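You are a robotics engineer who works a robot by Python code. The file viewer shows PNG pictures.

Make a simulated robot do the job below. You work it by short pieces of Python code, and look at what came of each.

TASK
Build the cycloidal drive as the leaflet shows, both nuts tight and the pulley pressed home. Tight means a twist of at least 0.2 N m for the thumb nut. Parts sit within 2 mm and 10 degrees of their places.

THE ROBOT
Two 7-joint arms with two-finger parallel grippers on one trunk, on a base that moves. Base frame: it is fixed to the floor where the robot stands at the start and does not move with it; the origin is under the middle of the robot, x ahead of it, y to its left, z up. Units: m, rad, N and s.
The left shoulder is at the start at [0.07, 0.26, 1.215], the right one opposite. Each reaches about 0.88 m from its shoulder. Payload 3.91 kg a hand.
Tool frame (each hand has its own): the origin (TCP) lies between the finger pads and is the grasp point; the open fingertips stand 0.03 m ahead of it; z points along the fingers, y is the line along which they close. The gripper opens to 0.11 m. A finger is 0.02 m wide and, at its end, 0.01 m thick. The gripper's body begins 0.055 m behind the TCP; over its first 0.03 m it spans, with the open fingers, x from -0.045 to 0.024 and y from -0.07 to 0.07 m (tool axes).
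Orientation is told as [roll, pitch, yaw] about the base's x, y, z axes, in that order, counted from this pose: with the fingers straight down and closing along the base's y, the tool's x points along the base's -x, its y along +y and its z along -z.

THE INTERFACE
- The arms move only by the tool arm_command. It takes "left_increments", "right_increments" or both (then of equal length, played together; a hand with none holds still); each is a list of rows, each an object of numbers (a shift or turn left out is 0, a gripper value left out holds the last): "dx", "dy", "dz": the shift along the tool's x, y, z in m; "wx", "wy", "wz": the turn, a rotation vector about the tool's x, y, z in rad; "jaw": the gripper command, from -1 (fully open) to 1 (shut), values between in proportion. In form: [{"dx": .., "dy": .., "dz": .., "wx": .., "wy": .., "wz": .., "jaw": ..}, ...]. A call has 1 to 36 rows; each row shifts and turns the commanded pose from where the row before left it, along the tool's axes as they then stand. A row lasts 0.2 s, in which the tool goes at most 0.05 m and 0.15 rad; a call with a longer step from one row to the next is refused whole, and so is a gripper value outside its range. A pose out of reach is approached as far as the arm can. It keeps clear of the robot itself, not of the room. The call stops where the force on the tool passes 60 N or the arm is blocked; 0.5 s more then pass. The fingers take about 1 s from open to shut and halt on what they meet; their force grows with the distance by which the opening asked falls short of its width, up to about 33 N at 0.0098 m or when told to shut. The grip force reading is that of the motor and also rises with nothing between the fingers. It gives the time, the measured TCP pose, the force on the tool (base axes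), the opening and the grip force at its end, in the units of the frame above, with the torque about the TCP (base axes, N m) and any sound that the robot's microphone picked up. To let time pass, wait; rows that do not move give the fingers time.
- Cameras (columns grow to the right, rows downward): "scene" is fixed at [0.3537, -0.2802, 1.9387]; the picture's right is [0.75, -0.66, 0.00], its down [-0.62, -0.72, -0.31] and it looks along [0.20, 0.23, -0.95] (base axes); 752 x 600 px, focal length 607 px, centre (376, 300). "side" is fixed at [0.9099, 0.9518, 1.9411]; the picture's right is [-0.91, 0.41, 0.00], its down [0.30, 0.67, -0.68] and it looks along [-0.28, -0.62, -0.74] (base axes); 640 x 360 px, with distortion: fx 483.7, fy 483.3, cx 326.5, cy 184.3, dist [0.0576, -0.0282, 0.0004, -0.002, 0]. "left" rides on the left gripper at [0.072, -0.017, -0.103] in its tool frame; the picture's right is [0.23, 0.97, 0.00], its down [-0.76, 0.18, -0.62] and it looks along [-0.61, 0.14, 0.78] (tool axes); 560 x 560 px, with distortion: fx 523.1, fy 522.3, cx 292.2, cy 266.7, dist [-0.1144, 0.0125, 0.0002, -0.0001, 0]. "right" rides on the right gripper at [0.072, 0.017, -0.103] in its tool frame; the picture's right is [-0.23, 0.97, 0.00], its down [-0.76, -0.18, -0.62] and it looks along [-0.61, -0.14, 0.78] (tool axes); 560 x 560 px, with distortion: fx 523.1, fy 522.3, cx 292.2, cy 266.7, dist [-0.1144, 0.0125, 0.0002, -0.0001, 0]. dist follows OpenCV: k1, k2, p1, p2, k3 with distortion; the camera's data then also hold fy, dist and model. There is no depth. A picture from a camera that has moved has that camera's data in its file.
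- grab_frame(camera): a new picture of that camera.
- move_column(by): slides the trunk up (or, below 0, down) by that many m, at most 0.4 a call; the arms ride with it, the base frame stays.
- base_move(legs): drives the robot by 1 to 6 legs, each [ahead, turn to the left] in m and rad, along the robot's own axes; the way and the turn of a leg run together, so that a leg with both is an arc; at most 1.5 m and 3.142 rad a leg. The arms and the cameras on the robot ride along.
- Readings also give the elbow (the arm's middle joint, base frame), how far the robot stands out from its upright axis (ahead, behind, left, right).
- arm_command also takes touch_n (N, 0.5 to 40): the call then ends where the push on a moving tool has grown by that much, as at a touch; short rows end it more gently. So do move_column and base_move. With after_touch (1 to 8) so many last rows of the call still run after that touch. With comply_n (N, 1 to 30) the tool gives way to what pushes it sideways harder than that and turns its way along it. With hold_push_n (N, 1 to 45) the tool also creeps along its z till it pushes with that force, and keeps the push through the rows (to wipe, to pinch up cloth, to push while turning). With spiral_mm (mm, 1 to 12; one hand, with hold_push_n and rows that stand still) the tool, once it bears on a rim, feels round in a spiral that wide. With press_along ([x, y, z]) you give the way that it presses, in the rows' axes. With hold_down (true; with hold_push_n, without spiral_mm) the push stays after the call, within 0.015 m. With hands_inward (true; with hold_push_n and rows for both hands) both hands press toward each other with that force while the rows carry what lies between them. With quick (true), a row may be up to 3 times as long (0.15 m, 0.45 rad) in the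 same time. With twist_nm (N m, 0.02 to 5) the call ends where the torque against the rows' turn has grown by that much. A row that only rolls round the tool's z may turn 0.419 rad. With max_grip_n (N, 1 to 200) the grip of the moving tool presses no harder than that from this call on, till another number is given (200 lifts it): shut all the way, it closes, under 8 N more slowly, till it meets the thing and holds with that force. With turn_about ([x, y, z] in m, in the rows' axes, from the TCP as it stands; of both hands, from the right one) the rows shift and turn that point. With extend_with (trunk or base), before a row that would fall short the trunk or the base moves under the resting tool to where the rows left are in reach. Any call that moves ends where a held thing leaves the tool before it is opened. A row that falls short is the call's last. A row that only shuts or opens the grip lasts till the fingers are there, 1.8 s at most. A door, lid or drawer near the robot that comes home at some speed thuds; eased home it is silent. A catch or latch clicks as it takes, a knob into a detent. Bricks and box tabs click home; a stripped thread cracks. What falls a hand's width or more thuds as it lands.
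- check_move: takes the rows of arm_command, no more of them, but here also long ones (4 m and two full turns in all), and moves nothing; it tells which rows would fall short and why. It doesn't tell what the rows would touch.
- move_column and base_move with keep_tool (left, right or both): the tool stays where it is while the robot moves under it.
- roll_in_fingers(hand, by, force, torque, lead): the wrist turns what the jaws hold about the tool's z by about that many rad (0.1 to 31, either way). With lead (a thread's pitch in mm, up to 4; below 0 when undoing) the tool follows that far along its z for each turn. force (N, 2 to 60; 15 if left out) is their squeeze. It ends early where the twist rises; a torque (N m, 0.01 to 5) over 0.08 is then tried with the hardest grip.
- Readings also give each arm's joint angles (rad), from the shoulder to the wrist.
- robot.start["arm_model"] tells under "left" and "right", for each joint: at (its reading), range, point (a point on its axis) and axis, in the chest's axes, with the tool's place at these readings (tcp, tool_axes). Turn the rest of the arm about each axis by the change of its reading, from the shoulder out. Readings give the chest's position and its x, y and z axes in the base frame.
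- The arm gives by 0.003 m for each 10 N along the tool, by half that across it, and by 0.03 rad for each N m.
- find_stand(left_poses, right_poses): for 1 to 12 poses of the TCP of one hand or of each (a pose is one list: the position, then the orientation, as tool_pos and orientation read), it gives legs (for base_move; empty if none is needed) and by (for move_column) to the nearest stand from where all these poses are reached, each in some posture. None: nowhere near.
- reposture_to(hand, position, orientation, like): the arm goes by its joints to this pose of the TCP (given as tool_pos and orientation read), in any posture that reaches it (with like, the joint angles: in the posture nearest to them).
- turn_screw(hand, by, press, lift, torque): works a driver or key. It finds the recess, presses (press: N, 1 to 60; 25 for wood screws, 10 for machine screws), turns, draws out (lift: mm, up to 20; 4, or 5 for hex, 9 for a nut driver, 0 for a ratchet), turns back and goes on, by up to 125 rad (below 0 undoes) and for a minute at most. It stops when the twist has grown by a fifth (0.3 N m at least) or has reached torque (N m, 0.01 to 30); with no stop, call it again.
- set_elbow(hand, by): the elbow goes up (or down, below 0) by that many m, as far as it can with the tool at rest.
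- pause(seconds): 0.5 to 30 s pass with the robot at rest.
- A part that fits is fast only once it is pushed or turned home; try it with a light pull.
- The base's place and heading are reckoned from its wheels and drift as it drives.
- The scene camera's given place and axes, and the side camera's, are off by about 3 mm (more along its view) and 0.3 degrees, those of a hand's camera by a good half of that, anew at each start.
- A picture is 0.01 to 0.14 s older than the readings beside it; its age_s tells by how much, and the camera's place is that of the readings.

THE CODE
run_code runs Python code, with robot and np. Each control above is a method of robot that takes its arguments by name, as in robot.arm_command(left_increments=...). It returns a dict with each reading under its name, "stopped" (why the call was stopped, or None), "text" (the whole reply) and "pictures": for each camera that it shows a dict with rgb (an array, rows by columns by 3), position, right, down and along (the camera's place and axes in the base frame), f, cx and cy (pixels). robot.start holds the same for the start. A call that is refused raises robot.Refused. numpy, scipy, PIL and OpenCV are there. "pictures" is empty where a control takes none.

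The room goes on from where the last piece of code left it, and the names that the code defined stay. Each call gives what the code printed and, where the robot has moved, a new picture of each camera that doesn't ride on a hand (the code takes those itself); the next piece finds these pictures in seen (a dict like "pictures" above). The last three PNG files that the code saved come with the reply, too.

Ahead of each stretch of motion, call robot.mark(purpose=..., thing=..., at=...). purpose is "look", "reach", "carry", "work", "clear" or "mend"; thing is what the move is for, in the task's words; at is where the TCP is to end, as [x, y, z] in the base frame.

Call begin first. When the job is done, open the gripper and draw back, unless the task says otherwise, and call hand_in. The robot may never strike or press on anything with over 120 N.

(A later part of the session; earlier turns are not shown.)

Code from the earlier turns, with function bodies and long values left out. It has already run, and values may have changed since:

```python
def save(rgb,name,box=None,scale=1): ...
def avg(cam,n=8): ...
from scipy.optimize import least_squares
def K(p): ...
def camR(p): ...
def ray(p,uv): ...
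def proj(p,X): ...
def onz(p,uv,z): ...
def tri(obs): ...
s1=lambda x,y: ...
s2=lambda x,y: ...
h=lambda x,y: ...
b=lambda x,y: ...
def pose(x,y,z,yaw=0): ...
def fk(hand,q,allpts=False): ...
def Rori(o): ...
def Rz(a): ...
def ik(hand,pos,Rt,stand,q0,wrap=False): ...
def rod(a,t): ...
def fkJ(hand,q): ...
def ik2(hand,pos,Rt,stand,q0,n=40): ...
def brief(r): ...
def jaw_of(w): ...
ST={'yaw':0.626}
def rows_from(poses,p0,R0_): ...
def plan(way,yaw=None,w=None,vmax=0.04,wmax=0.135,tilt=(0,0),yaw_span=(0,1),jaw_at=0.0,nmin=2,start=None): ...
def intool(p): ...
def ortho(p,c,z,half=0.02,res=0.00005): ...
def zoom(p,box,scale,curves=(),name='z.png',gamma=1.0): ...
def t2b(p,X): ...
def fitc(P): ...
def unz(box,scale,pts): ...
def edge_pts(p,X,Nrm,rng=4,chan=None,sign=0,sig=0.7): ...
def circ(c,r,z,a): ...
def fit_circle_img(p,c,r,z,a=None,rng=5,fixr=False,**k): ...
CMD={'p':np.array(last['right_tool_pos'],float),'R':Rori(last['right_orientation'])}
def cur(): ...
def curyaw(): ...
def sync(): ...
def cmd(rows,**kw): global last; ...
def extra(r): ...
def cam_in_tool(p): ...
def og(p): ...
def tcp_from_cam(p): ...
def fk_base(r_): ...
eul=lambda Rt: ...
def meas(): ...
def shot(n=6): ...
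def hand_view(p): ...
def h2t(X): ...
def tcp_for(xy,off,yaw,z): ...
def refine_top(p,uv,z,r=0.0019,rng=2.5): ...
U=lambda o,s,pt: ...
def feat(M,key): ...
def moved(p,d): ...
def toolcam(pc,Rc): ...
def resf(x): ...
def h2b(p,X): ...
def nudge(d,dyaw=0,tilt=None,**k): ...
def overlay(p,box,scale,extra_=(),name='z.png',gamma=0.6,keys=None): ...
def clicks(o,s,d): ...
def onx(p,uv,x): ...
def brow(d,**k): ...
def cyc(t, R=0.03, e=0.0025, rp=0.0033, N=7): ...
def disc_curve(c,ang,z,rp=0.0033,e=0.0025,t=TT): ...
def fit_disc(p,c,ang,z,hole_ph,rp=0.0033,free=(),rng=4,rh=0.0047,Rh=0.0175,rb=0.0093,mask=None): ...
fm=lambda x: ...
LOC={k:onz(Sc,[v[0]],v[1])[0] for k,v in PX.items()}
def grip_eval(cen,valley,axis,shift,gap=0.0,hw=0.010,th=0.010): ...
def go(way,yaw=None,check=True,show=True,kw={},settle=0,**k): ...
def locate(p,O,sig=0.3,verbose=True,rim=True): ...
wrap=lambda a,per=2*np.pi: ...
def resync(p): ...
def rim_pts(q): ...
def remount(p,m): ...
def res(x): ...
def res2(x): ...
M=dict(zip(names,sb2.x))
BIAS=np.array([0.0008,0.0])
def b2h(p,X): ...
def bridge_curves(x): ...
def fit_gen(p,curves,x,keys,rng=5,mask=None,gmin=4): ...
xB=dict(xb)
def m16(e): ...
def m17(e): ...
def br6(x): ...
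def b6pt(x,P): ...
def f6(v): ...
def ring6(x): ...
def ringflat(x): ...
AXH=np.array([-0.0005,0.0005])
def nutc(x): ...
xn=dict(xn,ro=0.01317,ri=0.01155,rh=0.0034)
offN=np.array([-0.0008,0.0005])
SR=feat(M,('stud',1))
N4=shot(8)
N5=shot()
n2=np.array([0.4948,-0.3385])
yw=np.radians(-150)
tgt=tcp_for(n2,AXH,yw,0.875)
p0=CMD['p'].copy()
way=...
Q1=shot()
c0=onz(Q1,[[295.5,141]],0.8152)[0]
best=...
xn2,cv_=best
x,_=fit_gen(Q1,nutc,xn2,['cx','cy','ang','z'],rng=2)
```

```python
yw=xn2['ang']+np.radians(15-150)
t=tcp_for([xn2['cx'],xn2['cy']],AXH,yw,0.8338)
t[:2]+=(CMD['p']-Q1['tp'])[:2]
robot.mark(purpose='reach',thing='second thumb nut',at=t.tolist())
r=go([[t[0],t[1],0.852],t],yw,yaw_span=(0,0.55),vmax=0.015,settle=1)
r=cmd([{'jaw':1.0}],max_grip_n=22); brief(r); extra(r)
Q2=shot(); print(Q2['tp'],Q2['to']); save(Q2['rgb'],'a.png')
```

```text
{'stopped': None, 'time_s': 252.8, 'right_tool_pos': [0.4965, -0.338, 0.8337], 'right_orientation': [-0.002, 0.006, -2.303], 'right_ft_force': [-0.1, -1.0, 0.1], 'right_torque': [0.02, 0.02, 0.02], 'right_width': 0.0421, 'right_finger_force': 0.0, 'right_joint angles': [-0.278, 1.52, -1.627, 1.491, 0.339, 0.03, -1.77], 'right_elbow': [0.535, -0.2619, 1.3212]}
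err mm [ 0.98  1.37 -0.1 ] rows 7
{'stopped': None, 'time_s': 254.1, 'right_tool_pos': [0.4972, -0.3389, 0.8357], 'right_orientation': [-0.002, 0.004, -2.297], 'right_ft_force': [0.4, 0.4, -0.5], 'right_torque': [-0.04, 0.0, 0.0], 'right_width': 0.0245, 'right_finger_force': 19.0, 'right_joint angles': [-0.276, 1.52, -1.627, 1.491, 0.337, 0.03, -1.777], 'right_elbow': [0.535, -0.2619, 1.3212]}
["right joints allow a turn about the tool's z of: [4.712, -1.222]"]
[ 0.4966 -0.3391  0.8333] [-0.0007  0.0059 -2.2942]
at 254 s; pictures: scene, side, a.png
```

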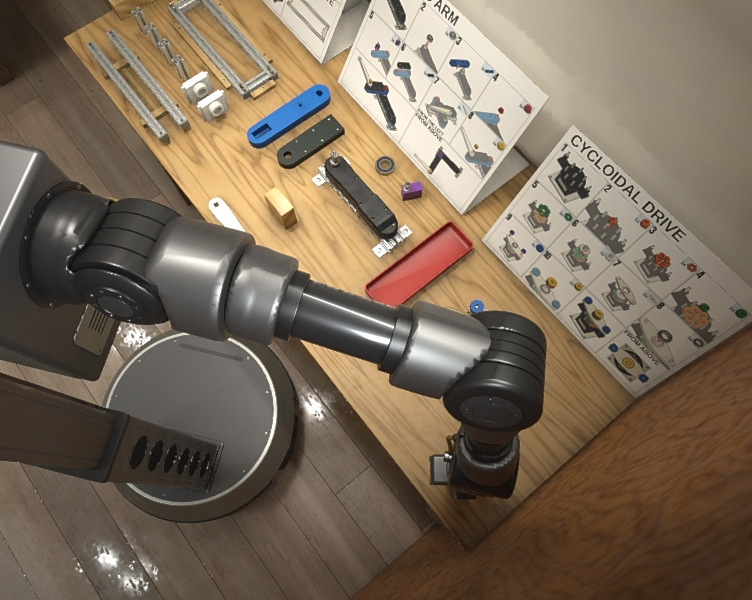

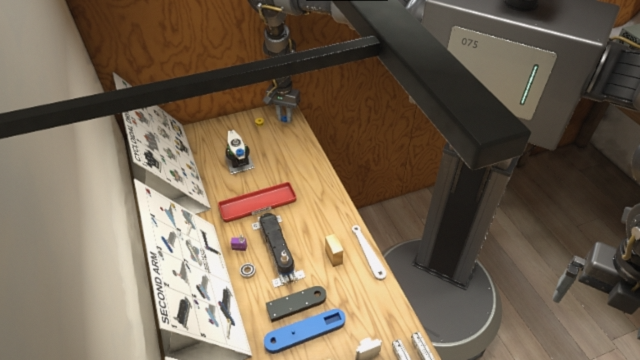

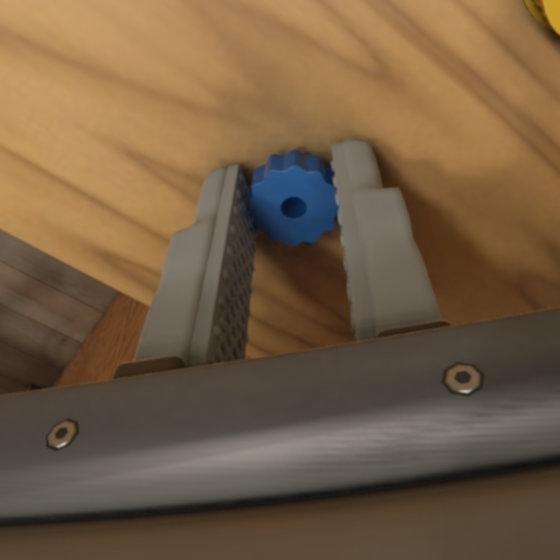

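```python
hv=hand_view(Q2)
c0=onz(hv,[[293,207]],-0.0185)[0]; best=None
for a in np.radians([0,7,15,22]):
    x,cv_=fit_gen(hv,nutc,dict(xn,cx=c0[0],cy=c0[1],z=-0.0185,ang=a),['cx','cy','ang'],rng=3,mask=lambda e:(e[:,0]>256)&(e[:,0]<330))
    if best is None or x['med']<best[0]['med']: best=(x,cv_)
xh2,cv_=best; print({k:round(float(v),5) for k,v in xh2.items()},np.degrees(xh2['ang']))
offN2=np.array([xh2['cx'],xh2['cy']]); print(offN2,offN)
assert np.linalg.norm(offN2-offN)<0.002
yw=np.radians(-82)
t=tcp_for(SR[:2],offN2+BIAS,yw,0.8968+0.0338+0.006)
robot.mark(purpose='carry',thing='second thumb nut',at=t.tolist())
p0=CMD['p'].copy()
way=[[p0[0]+0.001,p0[1],0.855],[0.54,-0.322,0.915],[0.63,-0.288,0.953],[t[0]-0.008,t[1]-0.003,0.951],t]
r=go(way,yw,yaw_span=(0.08,0.85),settle=3)
Q3=shot(); print(Q3['tp'],Q3['to'])
overlay(Q3,(0,0,560,420),2,[proj(Q3,bridge_curves(xB)[0])],'a.png')
```

```text
{'cx': -0.00139, 'cy': 0.00049, 'z': -0.0185, 'ang': 0.08651, 'ro': 0.01317, 'ri': 0.01155, 'rh': 0.0034, 'med': 0.00013} 4.9565027924669645
[-0.0014  0.0005] [-0.0008  0.0005]
{'stopped': None, 'time_s': 257.0, 'right_tool_pos': [0.7052, -0.2561, 0.9377], 'right_orientation': [0.004, 0.002, -1.435], 'right_ft_force': [0.2, -0.1, -0.3], 'right_torque': [-0.02, 0.01, 0.02], 'right_width': 0.0245, 'right_finger_force': 18.3, 'right_joint angles': [-0.298, 1.71, -0.833, 1.471, -0.44, 0.225, -2.653], 'right_elbow': [0.5702, -0.2398, 1.4023]}
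err mm [-1.58 -0.28  1.1 ] rows 14
[ 0.7067 -0.2564  0.9373] [ 0.0043  0.001  -1.4352]
at 257 s; pictures: scene, side, a.png
```

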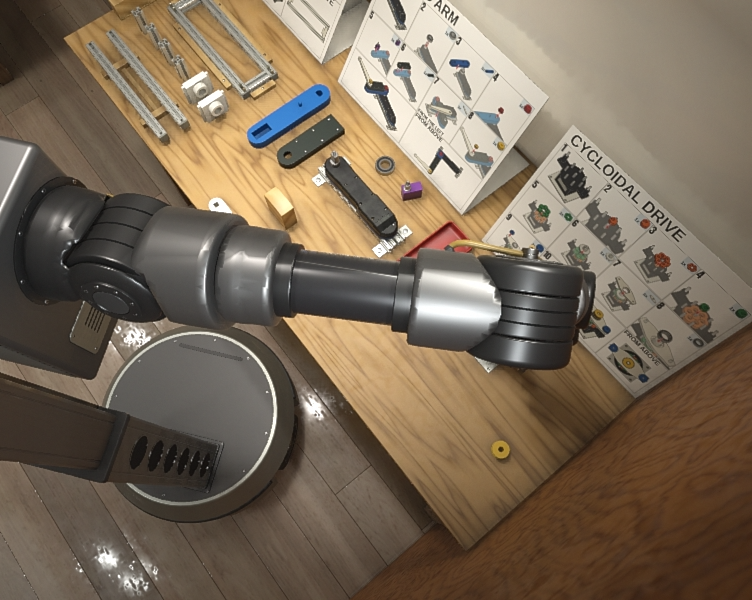

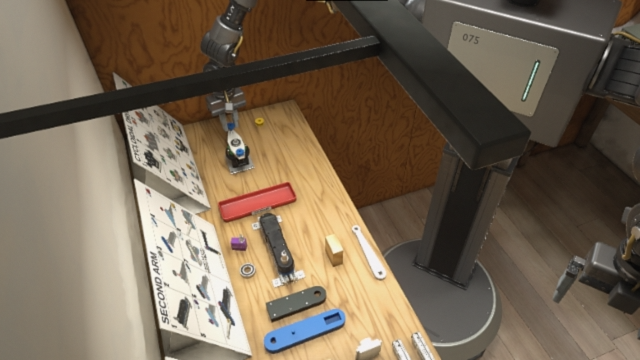

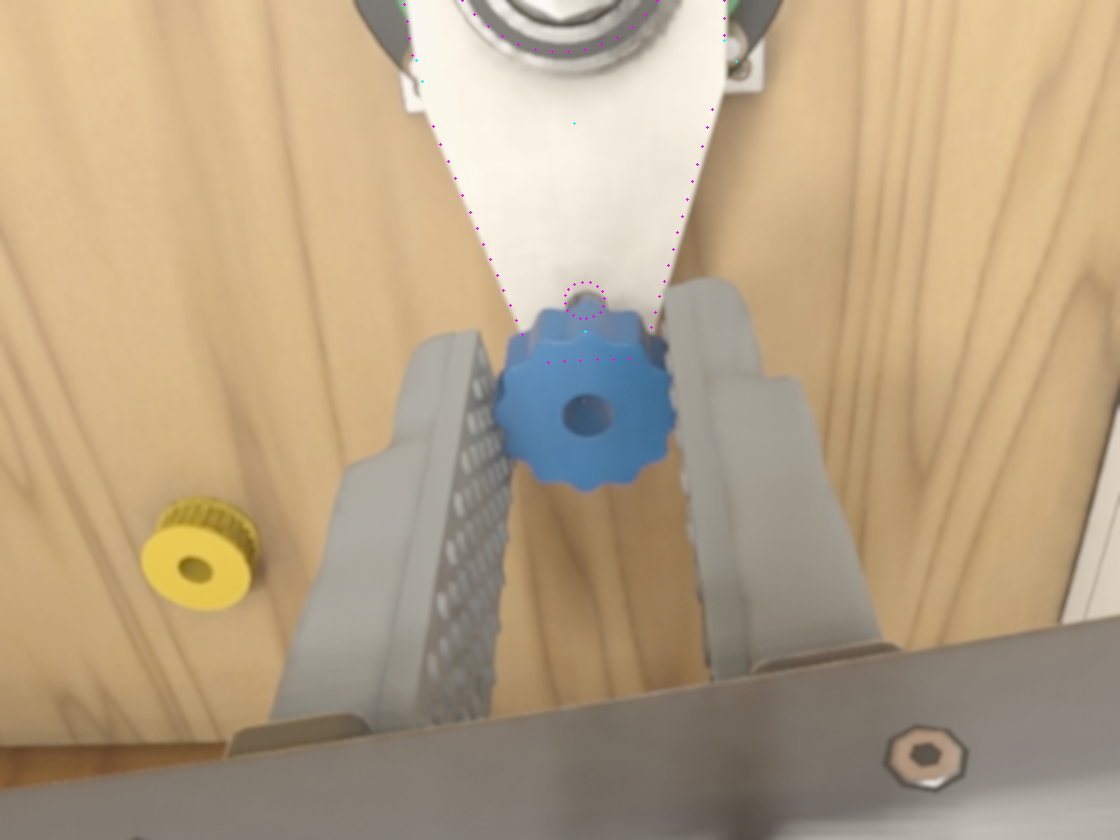

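```python
zoom(Q3,(250,125,340,215),10,[proj(Q3,bridge_curves(xB)[0])],'a.png',gamma=0.9)
zoom(Q3,(170,0,400,100),5,[proj(Q3,bridge_curves(xB)[0]),proj(Q3,[feat(M,k) for k in [('pin',k) for k in range(7)]+[('scr',-1,-1),('scr',1,1),('scr',1,-1),('scr',-1,1)]])],'b.png',gamma=1.0)
for k in [('pin',k) for k in range(7)]+[('scr',-1,-1),('scr',1,1),('scr',1,-1),('scr',-1,1)]: print(k,proj(Q3,feat(M,k)))
```

```text
('pin', 0) [[286.9388  61.0318]]
('pin', 1) [[361.7389  19.8931]]
('pin', 2) [[382.8282 -73.0885]]
('pin', 3) [[ 322.2029 -153.0575]]
('pin', 4) [[ 223.3776 -145.664 ]]
('pin', 5) [[175.1381 -58.5375]]
('pin', 6) [[207.9589  29.8517]]
('scr', -1, -1) [[ 182.6141 -168.59  ]]
('scr', 1, 1) [[367.7209  30.4388]]
('scr', 1, -1) [[210.9907  40.3673]]
('scr', -1, 1) [[ 369.0171 -182.4345]]
at 257 s; pictures: a.png, b.png
```

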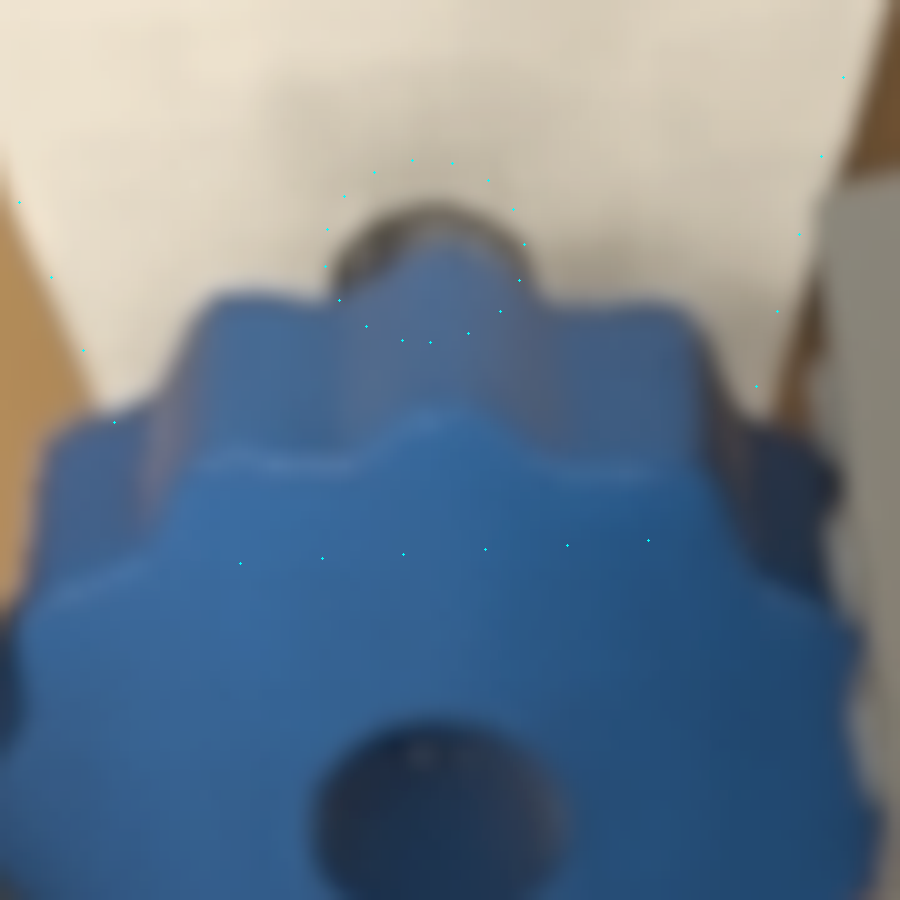

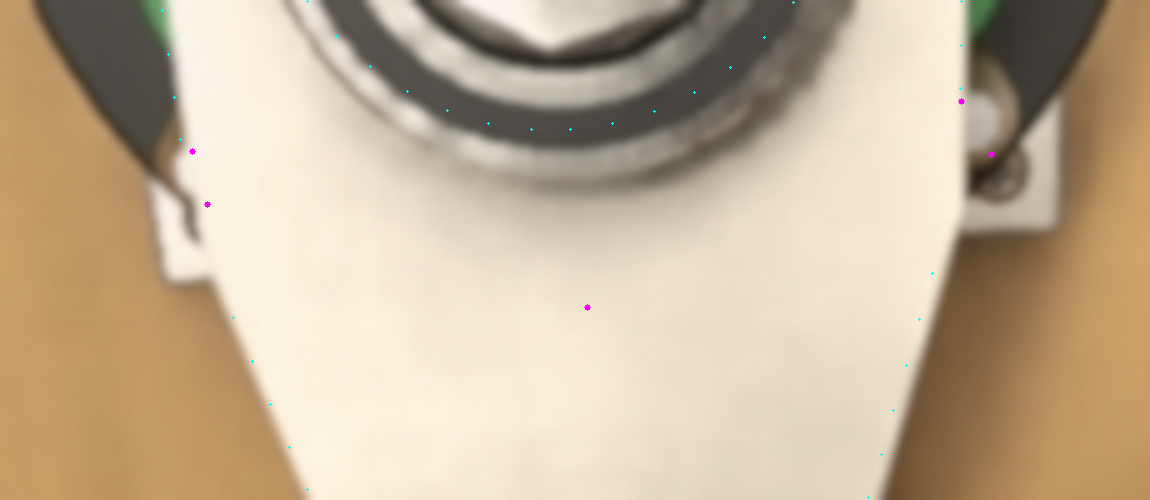

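```python
a_=np.radians(np.arange(10,171,10))
# hole rim (near arc)
hc=np.array(SR[:2])
def holec(x):
    a=np.radians(np.arange(20,171,10)); u=np.c_[np.cos(a),np.sin(a)]
    return np.c_[u*x['r']+[x['cx'],x['cy']],np.full(len(a),0.8859)],np.c_[u,np.zeros(len(a))]
pts=np.array([U((250,125),10,v) for v in [(335,275),(350,243),(385,213),(432,202),(480,211),(515,238),(532,270)]])
P=onz(Q3,pts,0.8859)[:,:2]
s=least_squares(lambda c:np.linalg.norm(P-c,axis=1)-0.00335,hc,x_scale=1e-3); print('hole',s.x,s.fun*1e3,'SR',SR)
hole_uv=proj(Q3,[[s.x[0],s.x[1],0.8859]])[0]
O={('pt',SR[0],SR[1],0.8859):hole_uv}
O.update(clicks((170,0),5,{('scr',1,1):(997,173),('pin',1):(972,123),('pin',6):(197,170)}))
q=locate(Q3,O,rim=False)
for nm,p in (('raw',Q3),('loc',q)):
    ax=h2b(p,[[offN2[0],offN2[1],-0.0338]])[0]; ax2=h2b(p,[[offN2[0]+BIAS[0],offN2[1]+BIAS[1],-0.0338]])[0]
    ref=s.x if nm=='raw' else SR[:2]
    print(nm,'nut bottom',ax,'stud-nut mm',(ref-ax[:2])*1e3,'with bias',(ref-ax2[:2])*1e3)
x,_=fit_gen(hand_view(Q3),nutc,xh2,['cx','cy','ang'],rng=2,mask=lambda e:(e[:,0]>256)&(e[:,0]<330)); print(x['cx'],x['cy'])
print(CMD['p'],Q3['tp'],Q3['rd'])
zoom(q,(170,0,400,220),4,[proj(q,bridge_curves(xB)[0]),proj(q,[feat(M,k) for k in [('pin',k) for k in range(7)]+[('scr',-1,-1),('scr',1,1),('scr',1,-1),('scr',-1,1)]])],'b.png',gamma=1.0);
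```

```text
hole [ 0.7066 -0.2581] [-0.044  -0.0227  0.0207  0.0086  0.0246 -0.0169 -0.051 ] SR [ 0.7064 -0.2565  0.8968]
d [-0.319   0.7742 -1.8387  0.7667 -0.2411  3.5551] res [-180.9  512.3    0.1   -0.4   -0.1    0.     0.     0. ] rim 0 
tcp [ 706.4107 -255.6409  935.5103] [ 0.0046  0.0018 -1.4316] cmd [ 706.7776 -255.8159  936.6   ] [-0.      0.     -1.4312]
raw nut bottom [ 0.7066 -0.2578  0.9035] stud-nut mm [-0.0164 -0.3205] with bias [ 0.0917 -1.1132]
loc nut bottom [ 0.7063 -0.257   0.9017] stud-nut mm [0.1107 0.5366] with bias [ 0.2216 -0.2557]
-0.0014100498295339333 0.0005020427343954777
[ 0.7068 -0.2558  0.9366] [ 0.7067 -0.2564  0.9373] [ 0.7052 -0.2561  0.9377]
at 257 s; pictures: b.png
```

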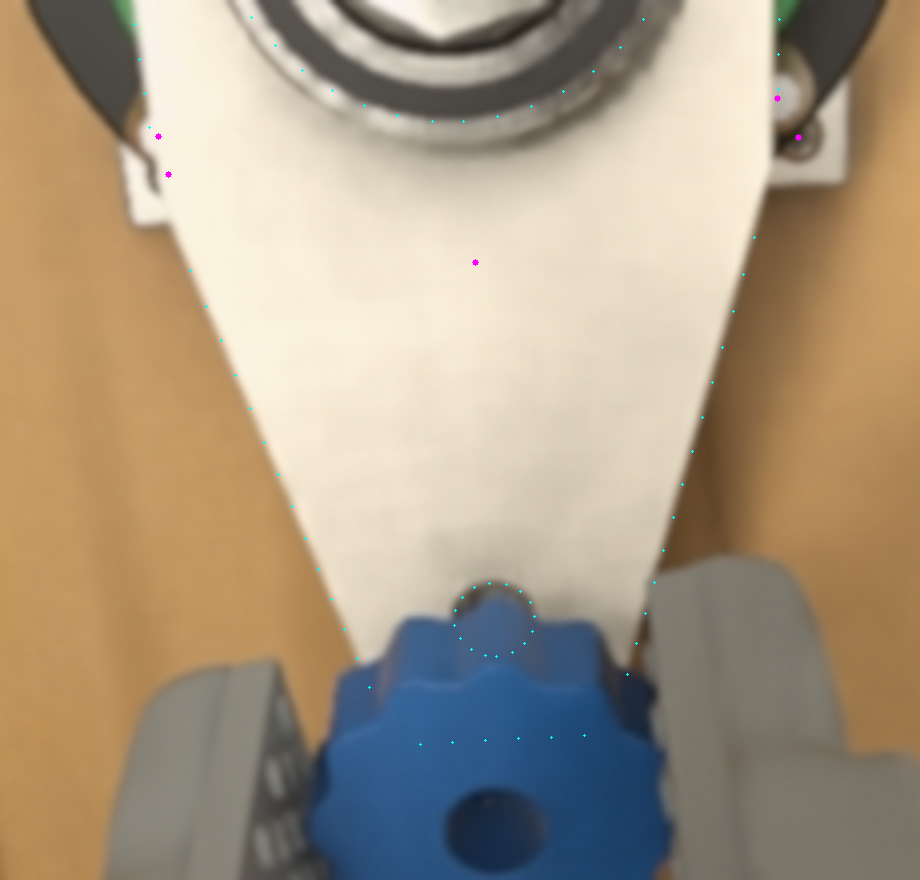

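```python
robot.mark(purpose='carry',thing='second thumb nut',at=[0.7069,-0.2558,0.923])
rows=[brow([0.00015,0.0,-0.002]),brow([0,0,-0.0015])]+[brow([0,0,-0.001])]*13
r=cmd(rows,touch_n=3); brief(r); extra(r)
Q4=shot(); print(Q4['tp'],Q4['to'],CMD['p'])
x,_=fit_gen(hand_view(Q4),nutc,xh2,['cx','cy','ang'],rng=2,mask=lambda e:(e[:,0]>256)&(e[:,0]<330)); print(x['cx'],x['cy'])
zoom(Q4,(170,40,410,280),4,[],'a.png',gamma=0.9);
```

```text
{'stopped': "stopped in row 10 (right hand): the force on the tool changed by as much as was asked; the commanded pose now lies on the row's line, as far along as the tool got", 'time_s': 259.4, 'right_tool_pos': [0.7085, -0.2561, 0.9292], 'right_orientation': [0.002, 0.002, -1.435], 'right_ft_force': [-0.7, -0.3, 0.4], 'right_torque': [0.0, 0.03, 0.04], 'right_width': 0.0245, 'right_finger_force': 18.9, 'right_joint angles': [-0.3, 1.682, -0.805, 1.445, -0.469, 0.22, -2.674], 'right_elbow': [0.5696, -0.2402, 1.3893]}
["right joints allow a turn about the tool's z of: [5.76, -0.349]", "stopped in row 10 (right hand): the force on the tool changed by as much as was asked; the commanded pose now lies on the row's line, as far along as the tool got"]
[ 0.7075 -0.2554  0.9297] [ 0.0048  0.0026 -1.4348] [ 0.7075 -0.2554  0.9297]
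-0.0014191035036848806 0.0005236700920079005
at 259 s; pictures: scene, side, a.png
```

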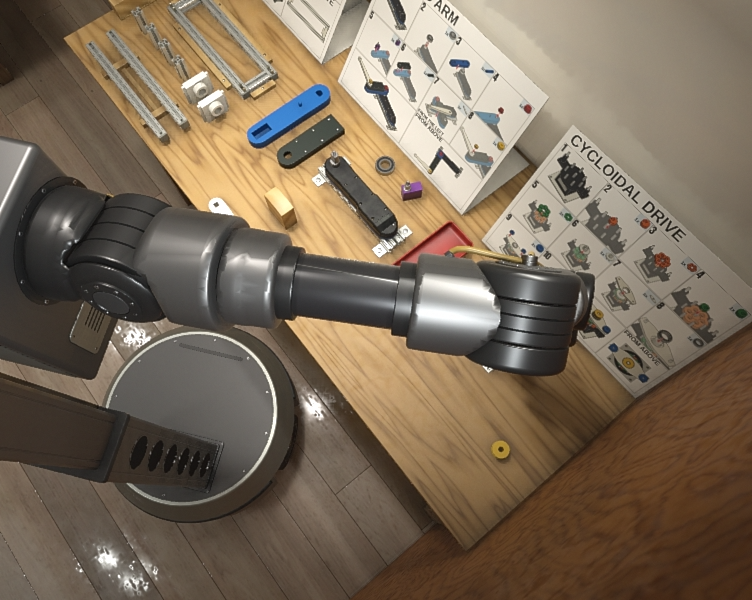

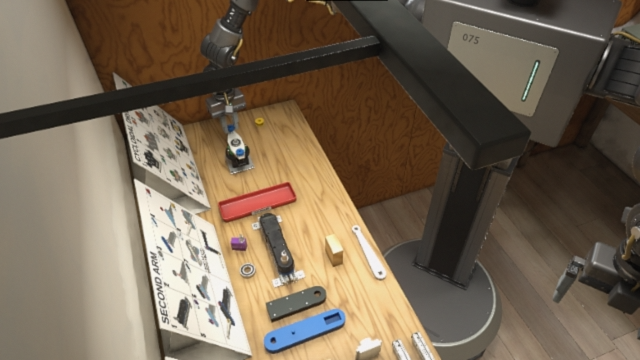

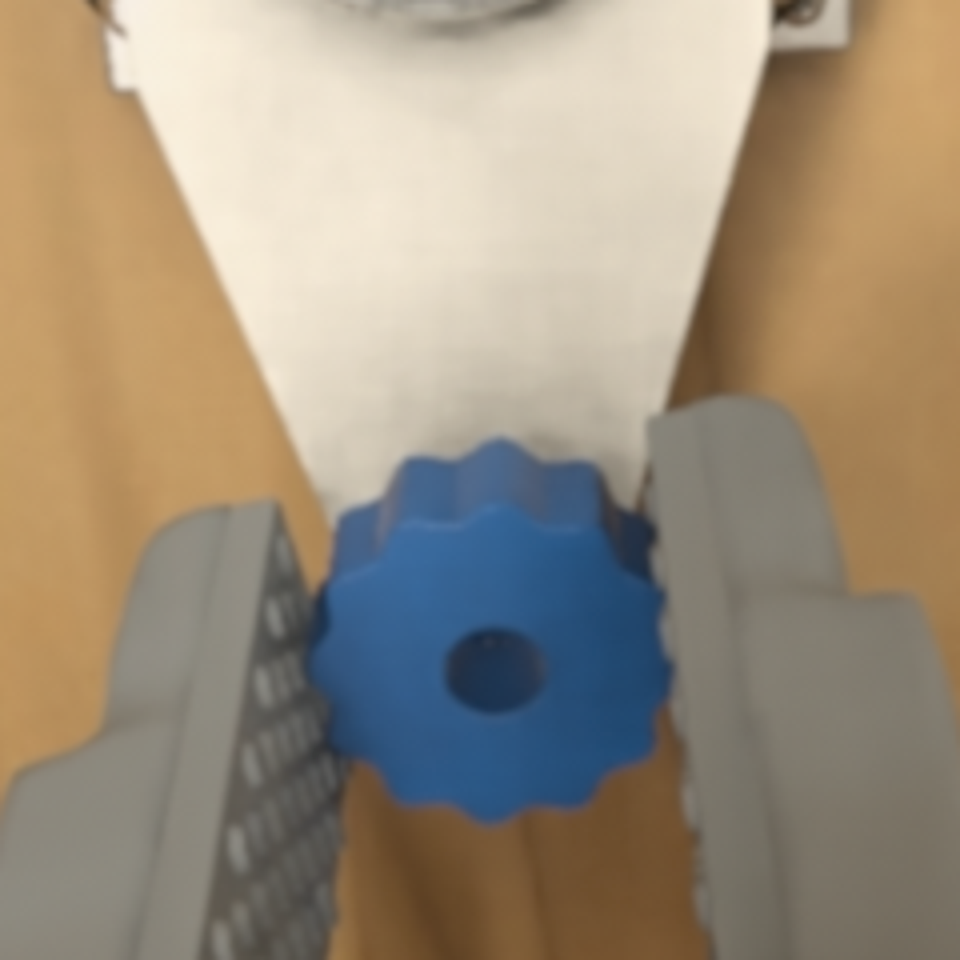

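```python
KK=[('pin',k) for k in range(7)]+[('scr',-1,-1),('scr',1,1),('scr',1,-1),('scr',-1,1)]
zoom(Q4,(170,0,400,100),5,[proj(Q4,[feat(M,k) for k in KK])],'b.png',gamma=1.0)
def bfit(p,mask):
    x,cv_=fit_gen(p,bridge_curves,dict(xB),['cx','cy','ang'],rng=5,mask=mask); return x,cv_
print(r['right_mean force'] if 'right_mean force' in r else None)
```

```text
None
at 259 s; pictures: b.png
```

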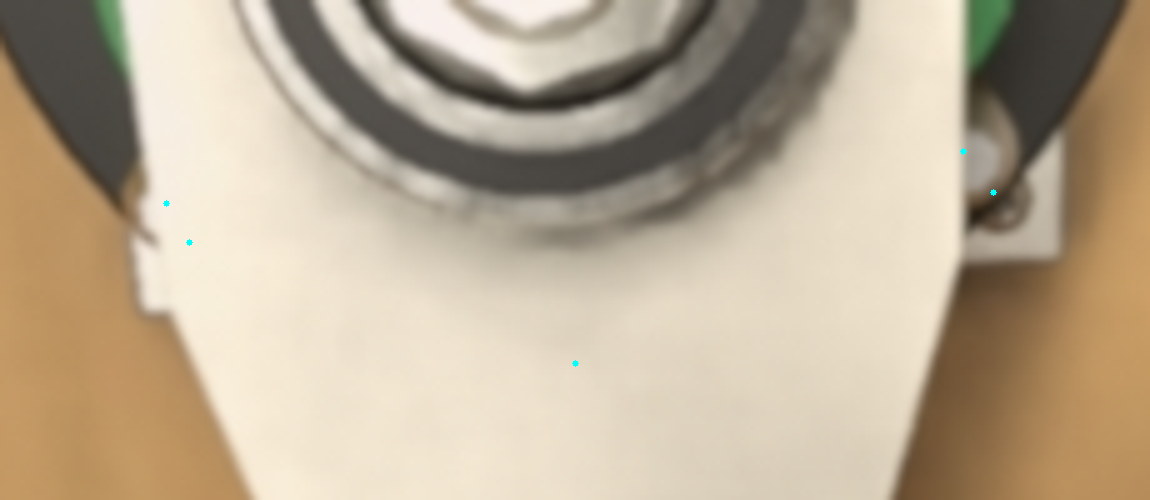

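```python
def loc_bridge(p,O,mask,verbose=True):
    X,N=bridge_curves(xB); n_out=14*6+12; X,N=X[:n_out],N[:n_out]
    q=p; d=np.zeros(6)
    for it in range(3):
        e,nn,g=edge_pts(q,X,N,5 if it==0 else 2)
        ok=(g>5)&(e>2).all(1)&(e<557).all(1)&mask(e)
        def f(d):
            q=moved(p,d); out=list(((proj(q,X)-e)*nn).sum(1)[ok]/0.6)
            for k,uv in O.items(): out+=list((proj(q,feat(M,k))[0]-uv)/0.4)
            return np.r_[out,d[:3]/0.0012,d[3:]/[0.0015,0.0015,0.003]]
        s=least_squares(f,d,x_scale=1e-3,loss='cauchy'); d=s.x; q=moved(p,d)
    if verbose: print('d',np.round(d*1e3,2),'n',ok.sum(),'med',np.median(np.abs(s.fun[:ok.sum()]))*0.6,'pts',np.round(s.fun[ok.sum():-6]*0.4,1),'tcp',np.round(q['tp']*1e3,2))
    return q
O3=clicks((170,0),5,{('scr',1,1):(997,173),('pin',1):(972,123)}); O3[('pt',0.055,0,0.8859)]=hole_uv
q3=loc_bridge(Q3,O3,lambda e:e[:,1]<150)
O4=clicks((170,0),5,{('scr',1,1):(1000,204),('pin',1):(972,160)})
q4=loc_bridge(Q4,O4,lambda e:e[:,1]<160)
for p in (q3,q4):
    ax=h2b(p,[[offN2[0],offN2[1],-0.0338]])[0]; print(ax,(SR[:2]-ax[:2])*1e3)
zoom(q4,(170,0,400,220),4,[proj(q4,bridge_curves(xB)[0]),proj(q4,[feat(M,k) for k in KK])],'b.png',gamma=1.0);
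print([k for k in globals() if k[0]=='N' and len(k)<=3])
```

```text
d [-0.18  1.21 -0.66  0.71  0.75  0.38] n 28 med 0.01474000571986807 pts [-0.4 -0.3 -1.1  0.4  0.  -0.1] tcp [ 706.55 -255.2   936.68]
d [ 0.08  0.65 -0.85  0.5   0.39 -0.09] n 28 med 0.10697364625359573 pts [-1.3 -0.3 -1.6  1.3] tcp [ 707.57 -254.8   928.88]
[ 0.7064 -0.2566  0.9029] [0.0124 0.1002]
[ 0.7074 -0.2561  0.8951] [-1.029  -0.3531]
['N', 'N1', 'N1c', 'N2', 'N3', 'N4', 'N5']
at 259 s; pictures: b.png
```

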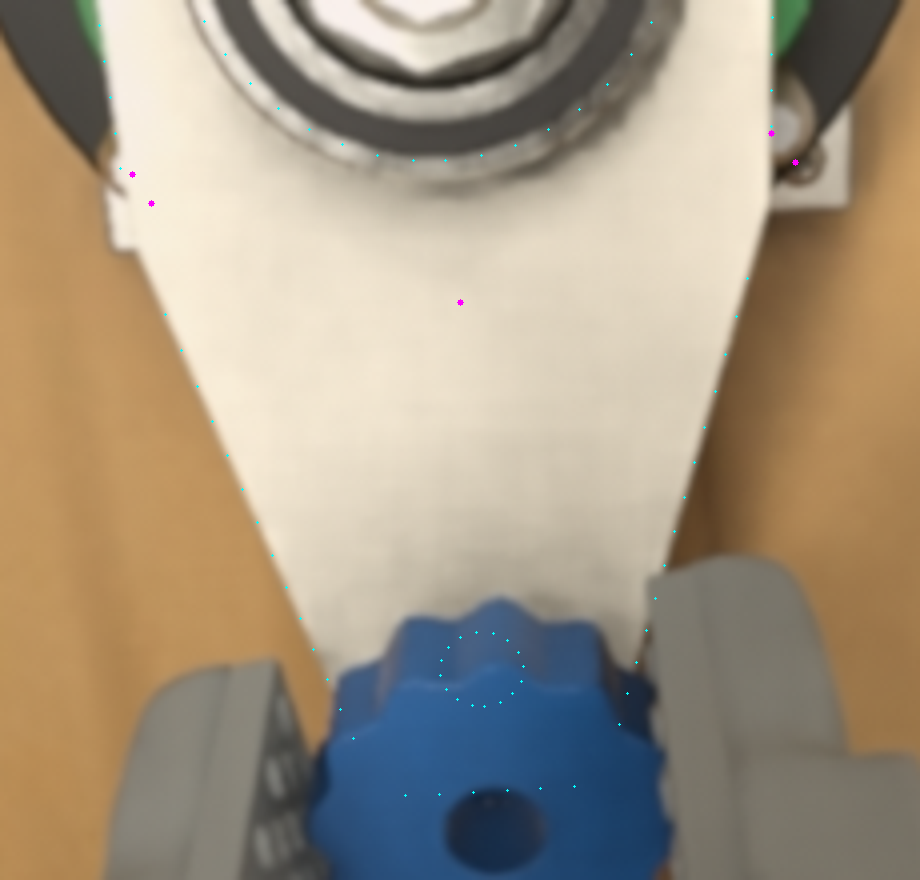

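```python
robot.mark(purpose='carry',thing='second thumb nut',at=[0.7066,-0.2559,0.923])
rows=[brow([-0.0006,-0.0003,0]),brow([-0.0004,-0.0002,0]),brow([0,0,-0.0005])]+[brow([0,0,-0.001])]*9
r=cmd(rows,touch_n=3); brief(r); extra(r)
Q5=shot(); print(Q5['tp'],Q5['to'],CMD['p'])
x,_=fit_gen(hand_view(Q5),nutc,xh2,['cx','cy','ang'],rng=2,mask=lambda e:(e[:,0]>256)&(e[:,0]<330)); print(x['cx'],x['cy'])
q5=loc_bridge(Q5,{},lambda e:e[:,1]<160)
ax=h2b(q5,[[offN2[0],offN2[1],-0.0338]])[0]; print(ax,(SR[:2]-ax[:2])*1e3)
zoom(q5,(170,0,410,260),4,[proj(q5,bridge_curves(xB)[0]),proj(q5,[feat(M,k) for k in KK])],'a.png',gamma=0.9);
```

```text
{'stopped': "stopped in row 6 (right hand): the force on the tool changed by as much as was asked; the commanded pose now lies on the row's line, as far along as the tool got", 'time_s': 261.2, 'right_tool_pos': [0.7083, -0.2561, 0.9288], 'right_orientation': [0.004, 0.002, -1.435], 'right_ft_force': [-0.7, -0.6, 0.0], 'right_torque': [-0.03, 0.0, -0.01], 'right_width': 0.0245, 'right_finger_force': 19.2, 'right_joint angles': [-0.302, 1.681, -0.806, 1.445, -0.466, 0.218, -2.674], 'right_elbow': [0.5696, -0.2402, 1.3893]}
["right joints allow a turn about the tool's z of: [5.76, -0.349]", "stopped in row 6 (right hand): the force on the tool changed by as much as was asked; the commanded pose now lies on the row's line, as far along as the tool got"]
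[ 0.7073 -0.2555  0.9293] [ 0.0056  0.0027 -1.4349] [ 0.7073 -0.2555  0.9293]
-0.0014177718431640088 0.0005069107286298621
d [ 0.03  0.67 -0.9  -0.04  0.01  0.2 ] n 28 med 0.021985673923494143 pts [] tcp [ 707.29 -254.85  928.4 ]
[ 0.7072 -0.2562  0.8946] [-0.7981 -0.2919]
at 261 s; pictures: scene, side, a.png
```

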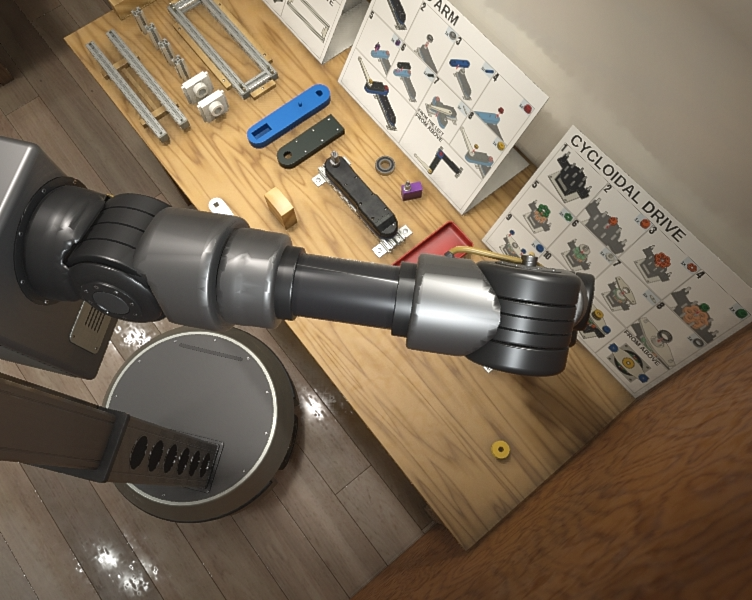

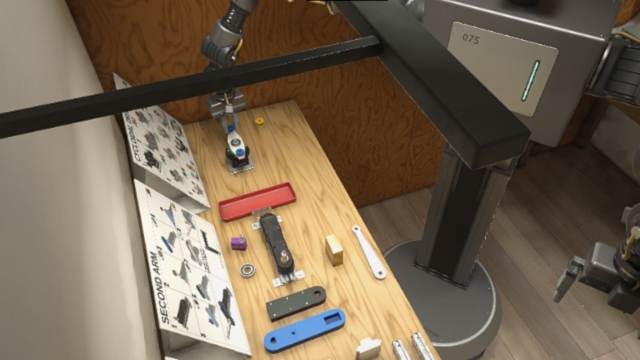

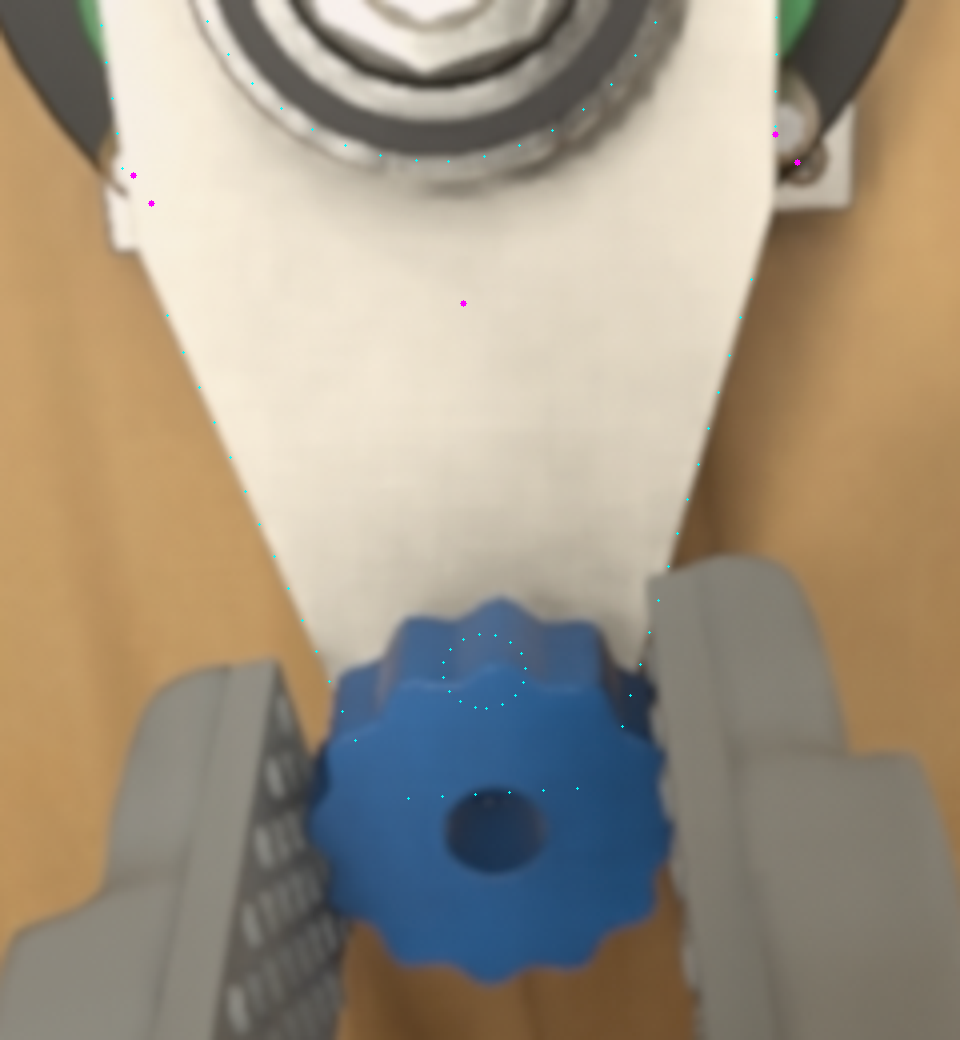

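```python
robot.mark(purpose='carry',thing='second thumb nut',at=[0.7064,-0.2559,0.923])
rows=[brow([-0.0003,-0.0001,0])]*4+[{}]*6
r=cmd(rows,hold_push_n=3); brief(r); extra(r); print(r.get('right_mean force'))
Q6=shot(); print(Q6['tp'],Q6['to'],CMD['p'])
x,_=fit_gen(hand_view(Q6),nutc,xh2,['cx','cy','ang'],rng=2,mask=lambda e:(e[:,0]>256)&(e[:,0]<330)); print(x['cx'],x['cy'])
q6=loc_bridge(Q6,{},lambda e:e[:,1]<160)
ax=h2b(q6,[[offN2[0],offN2[1],-0.0338]])[0]; print(ax,(SR[:2]-ax[:2])*1e3)
zoom(q6,(170,0,410,260),4,[proj(q6,bridge_curves(xB)[0]),proj(q6,[feat(M,k) for k in KK])],'a.png',gamma=0.9);
```

```text
{'stopped': None, 'time_s': 263.3, 'right_tool_pos': [0.706, -0.2556, 0.9229], 'right_orientation': [0.004, 0.002, -1.435], 'right_ft_force': [-0.9, 0.0, 3.1], 'right_torque': [0.01, 0.03, 0.01], 'right_width': 0.0245, 'right_finger_force': 19.0, 'right_joint angles': [-0.302, 1.662, -0.794, 1.429, -0.478, 0.213, -2.688], 'right_elbow': [0.5697, -0.2418, 1.3826]}
["right joints allow a turn about the tool's z of: [5.76, -0.349]"]
[-0.08, -0.39, 1.29]
[ 0.7058 -0.2562  0.9226] [ 0.0018  0.0024 -1.435 ] [ 0.7058 -0.2562  0.9226]
-0.0012691452259544923 0.0004750079295014118
d [ 1.09  1.02  0.12  0.05 -0.03  0.12] n 25 med 0.026960738952828342 pts [] tcp [ 706.86 -255.19  922.71]
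[ 0.7066 -0.2565  0.8889] [-0.2431  0.0767]
at 263 s; pictures: scene, side, a.png
```

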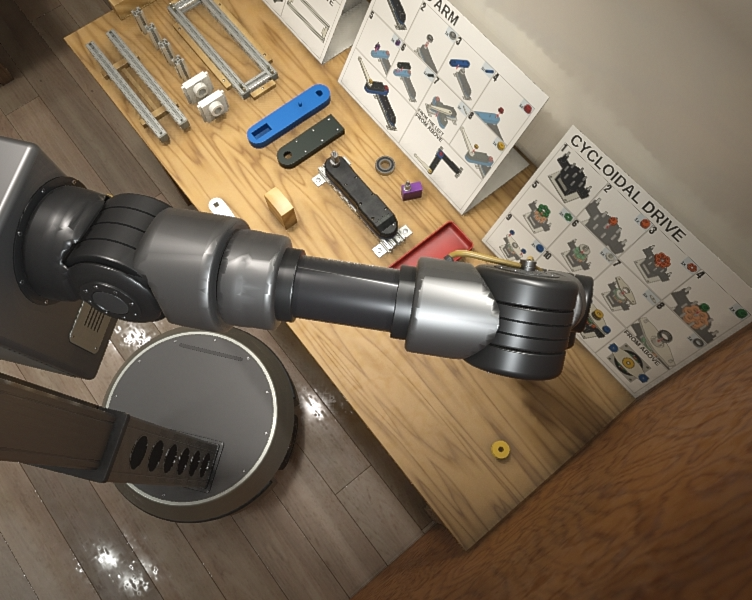

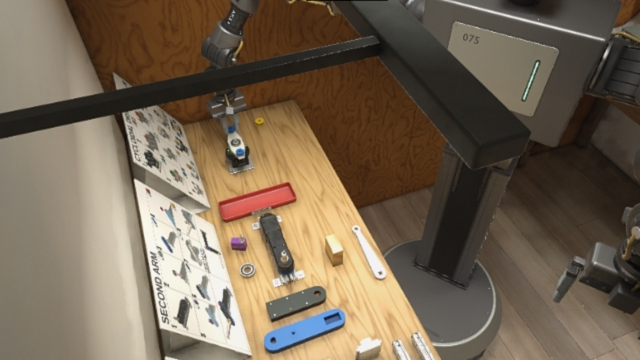

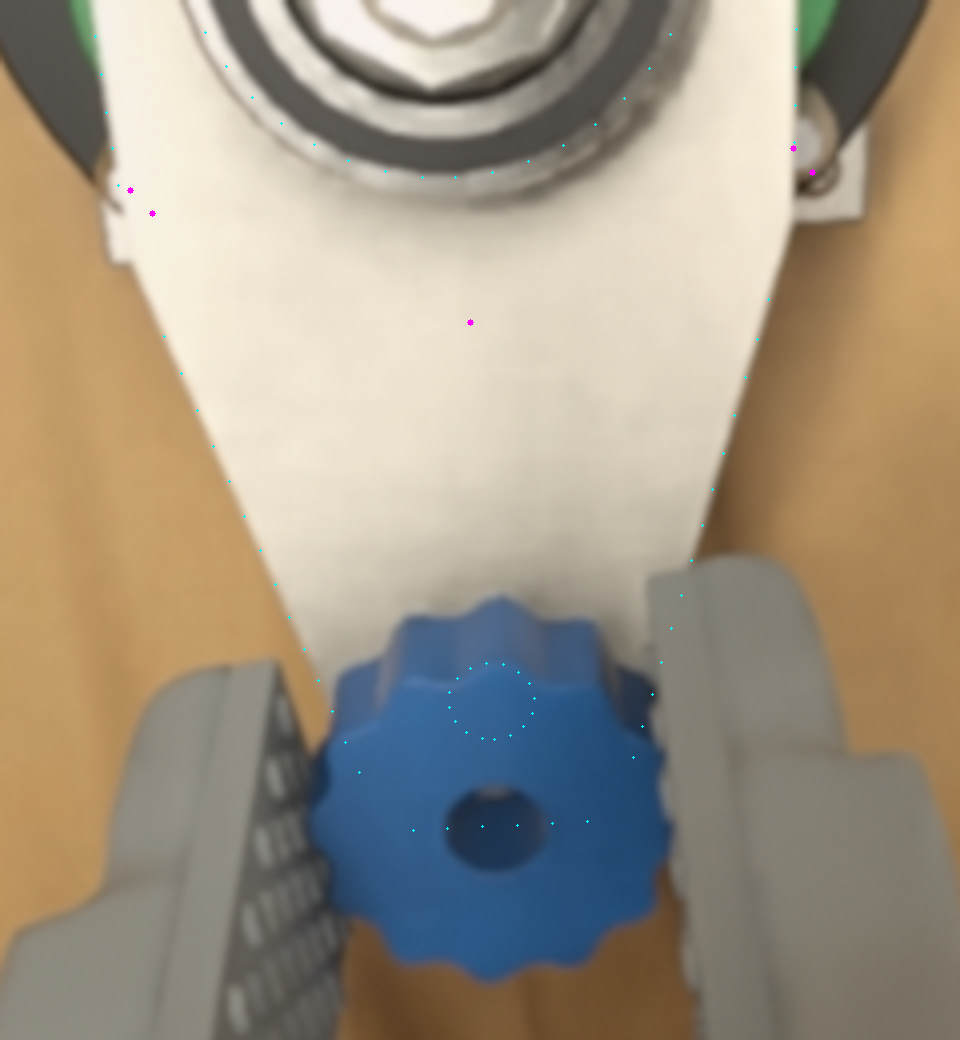

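```python
robot.mark(purpose='work',thing='second thumb nut',at=[0.7064,-0.2562,0.9185])
rows=[{'wz':.2}]+[{'wz':.385}]*13+[{'wz':.2}]
try:
    r=cmd(rows,hold_push_n=4,twist_nm=0.2,turn_about=[-0.0007,0,0])
except robot.Refused as e:
    print('refused',e)
    r=cmd(rows,hold_push_n=4,twist_nm=0.2)
brief(r); extra(r)
Q7=shot(); print(Q7['tp'],Q7['to'],CMD['p'])
x,_=fit_gen(hand_view(Q7),nutc,xh2,['cx','cy','ang'],rng=3,mask=lambda e:(e[:,0]>256)&(e[:,0]<330)); print(x['cx'],x['cy'],x['ang'])
zoom(Q7,(110,0,470,300),3,[],'a.png',gamma=0.9);
```

```text
{'stopped': None, 'time_s': 267.2, 'right_tool_pos': [0.7058, -0.2552, 0.9228], 'right_orientation': [0.002, -0.004, -0.562], 'right_ft_force': [-0.5, -0.7, 3.3], 'right_torque': [-0.03, 0.02, 0.04], 'right_width': 0.0245, 'right_finger_force': 19.3, 'right_joint angles': [0.045, 1.639, -1.082, 1.426, -0.541, 0.19, 2.681], 'right_elbow': [0.5597, -0.2491, 1.3763]}
["right joints allow a turn about the tool's z of: [0.349, -5.76]"]
[ 0.7066 -0.2551  0.9229] [-0.0001 -0.0033 -0.5592] [ 0.7066 -0.2551  0.9229]
-0.001261857196165059 0.00045699369760931037 0.2645360777690947
at 267 s; pictures: scene, side, a.png
```

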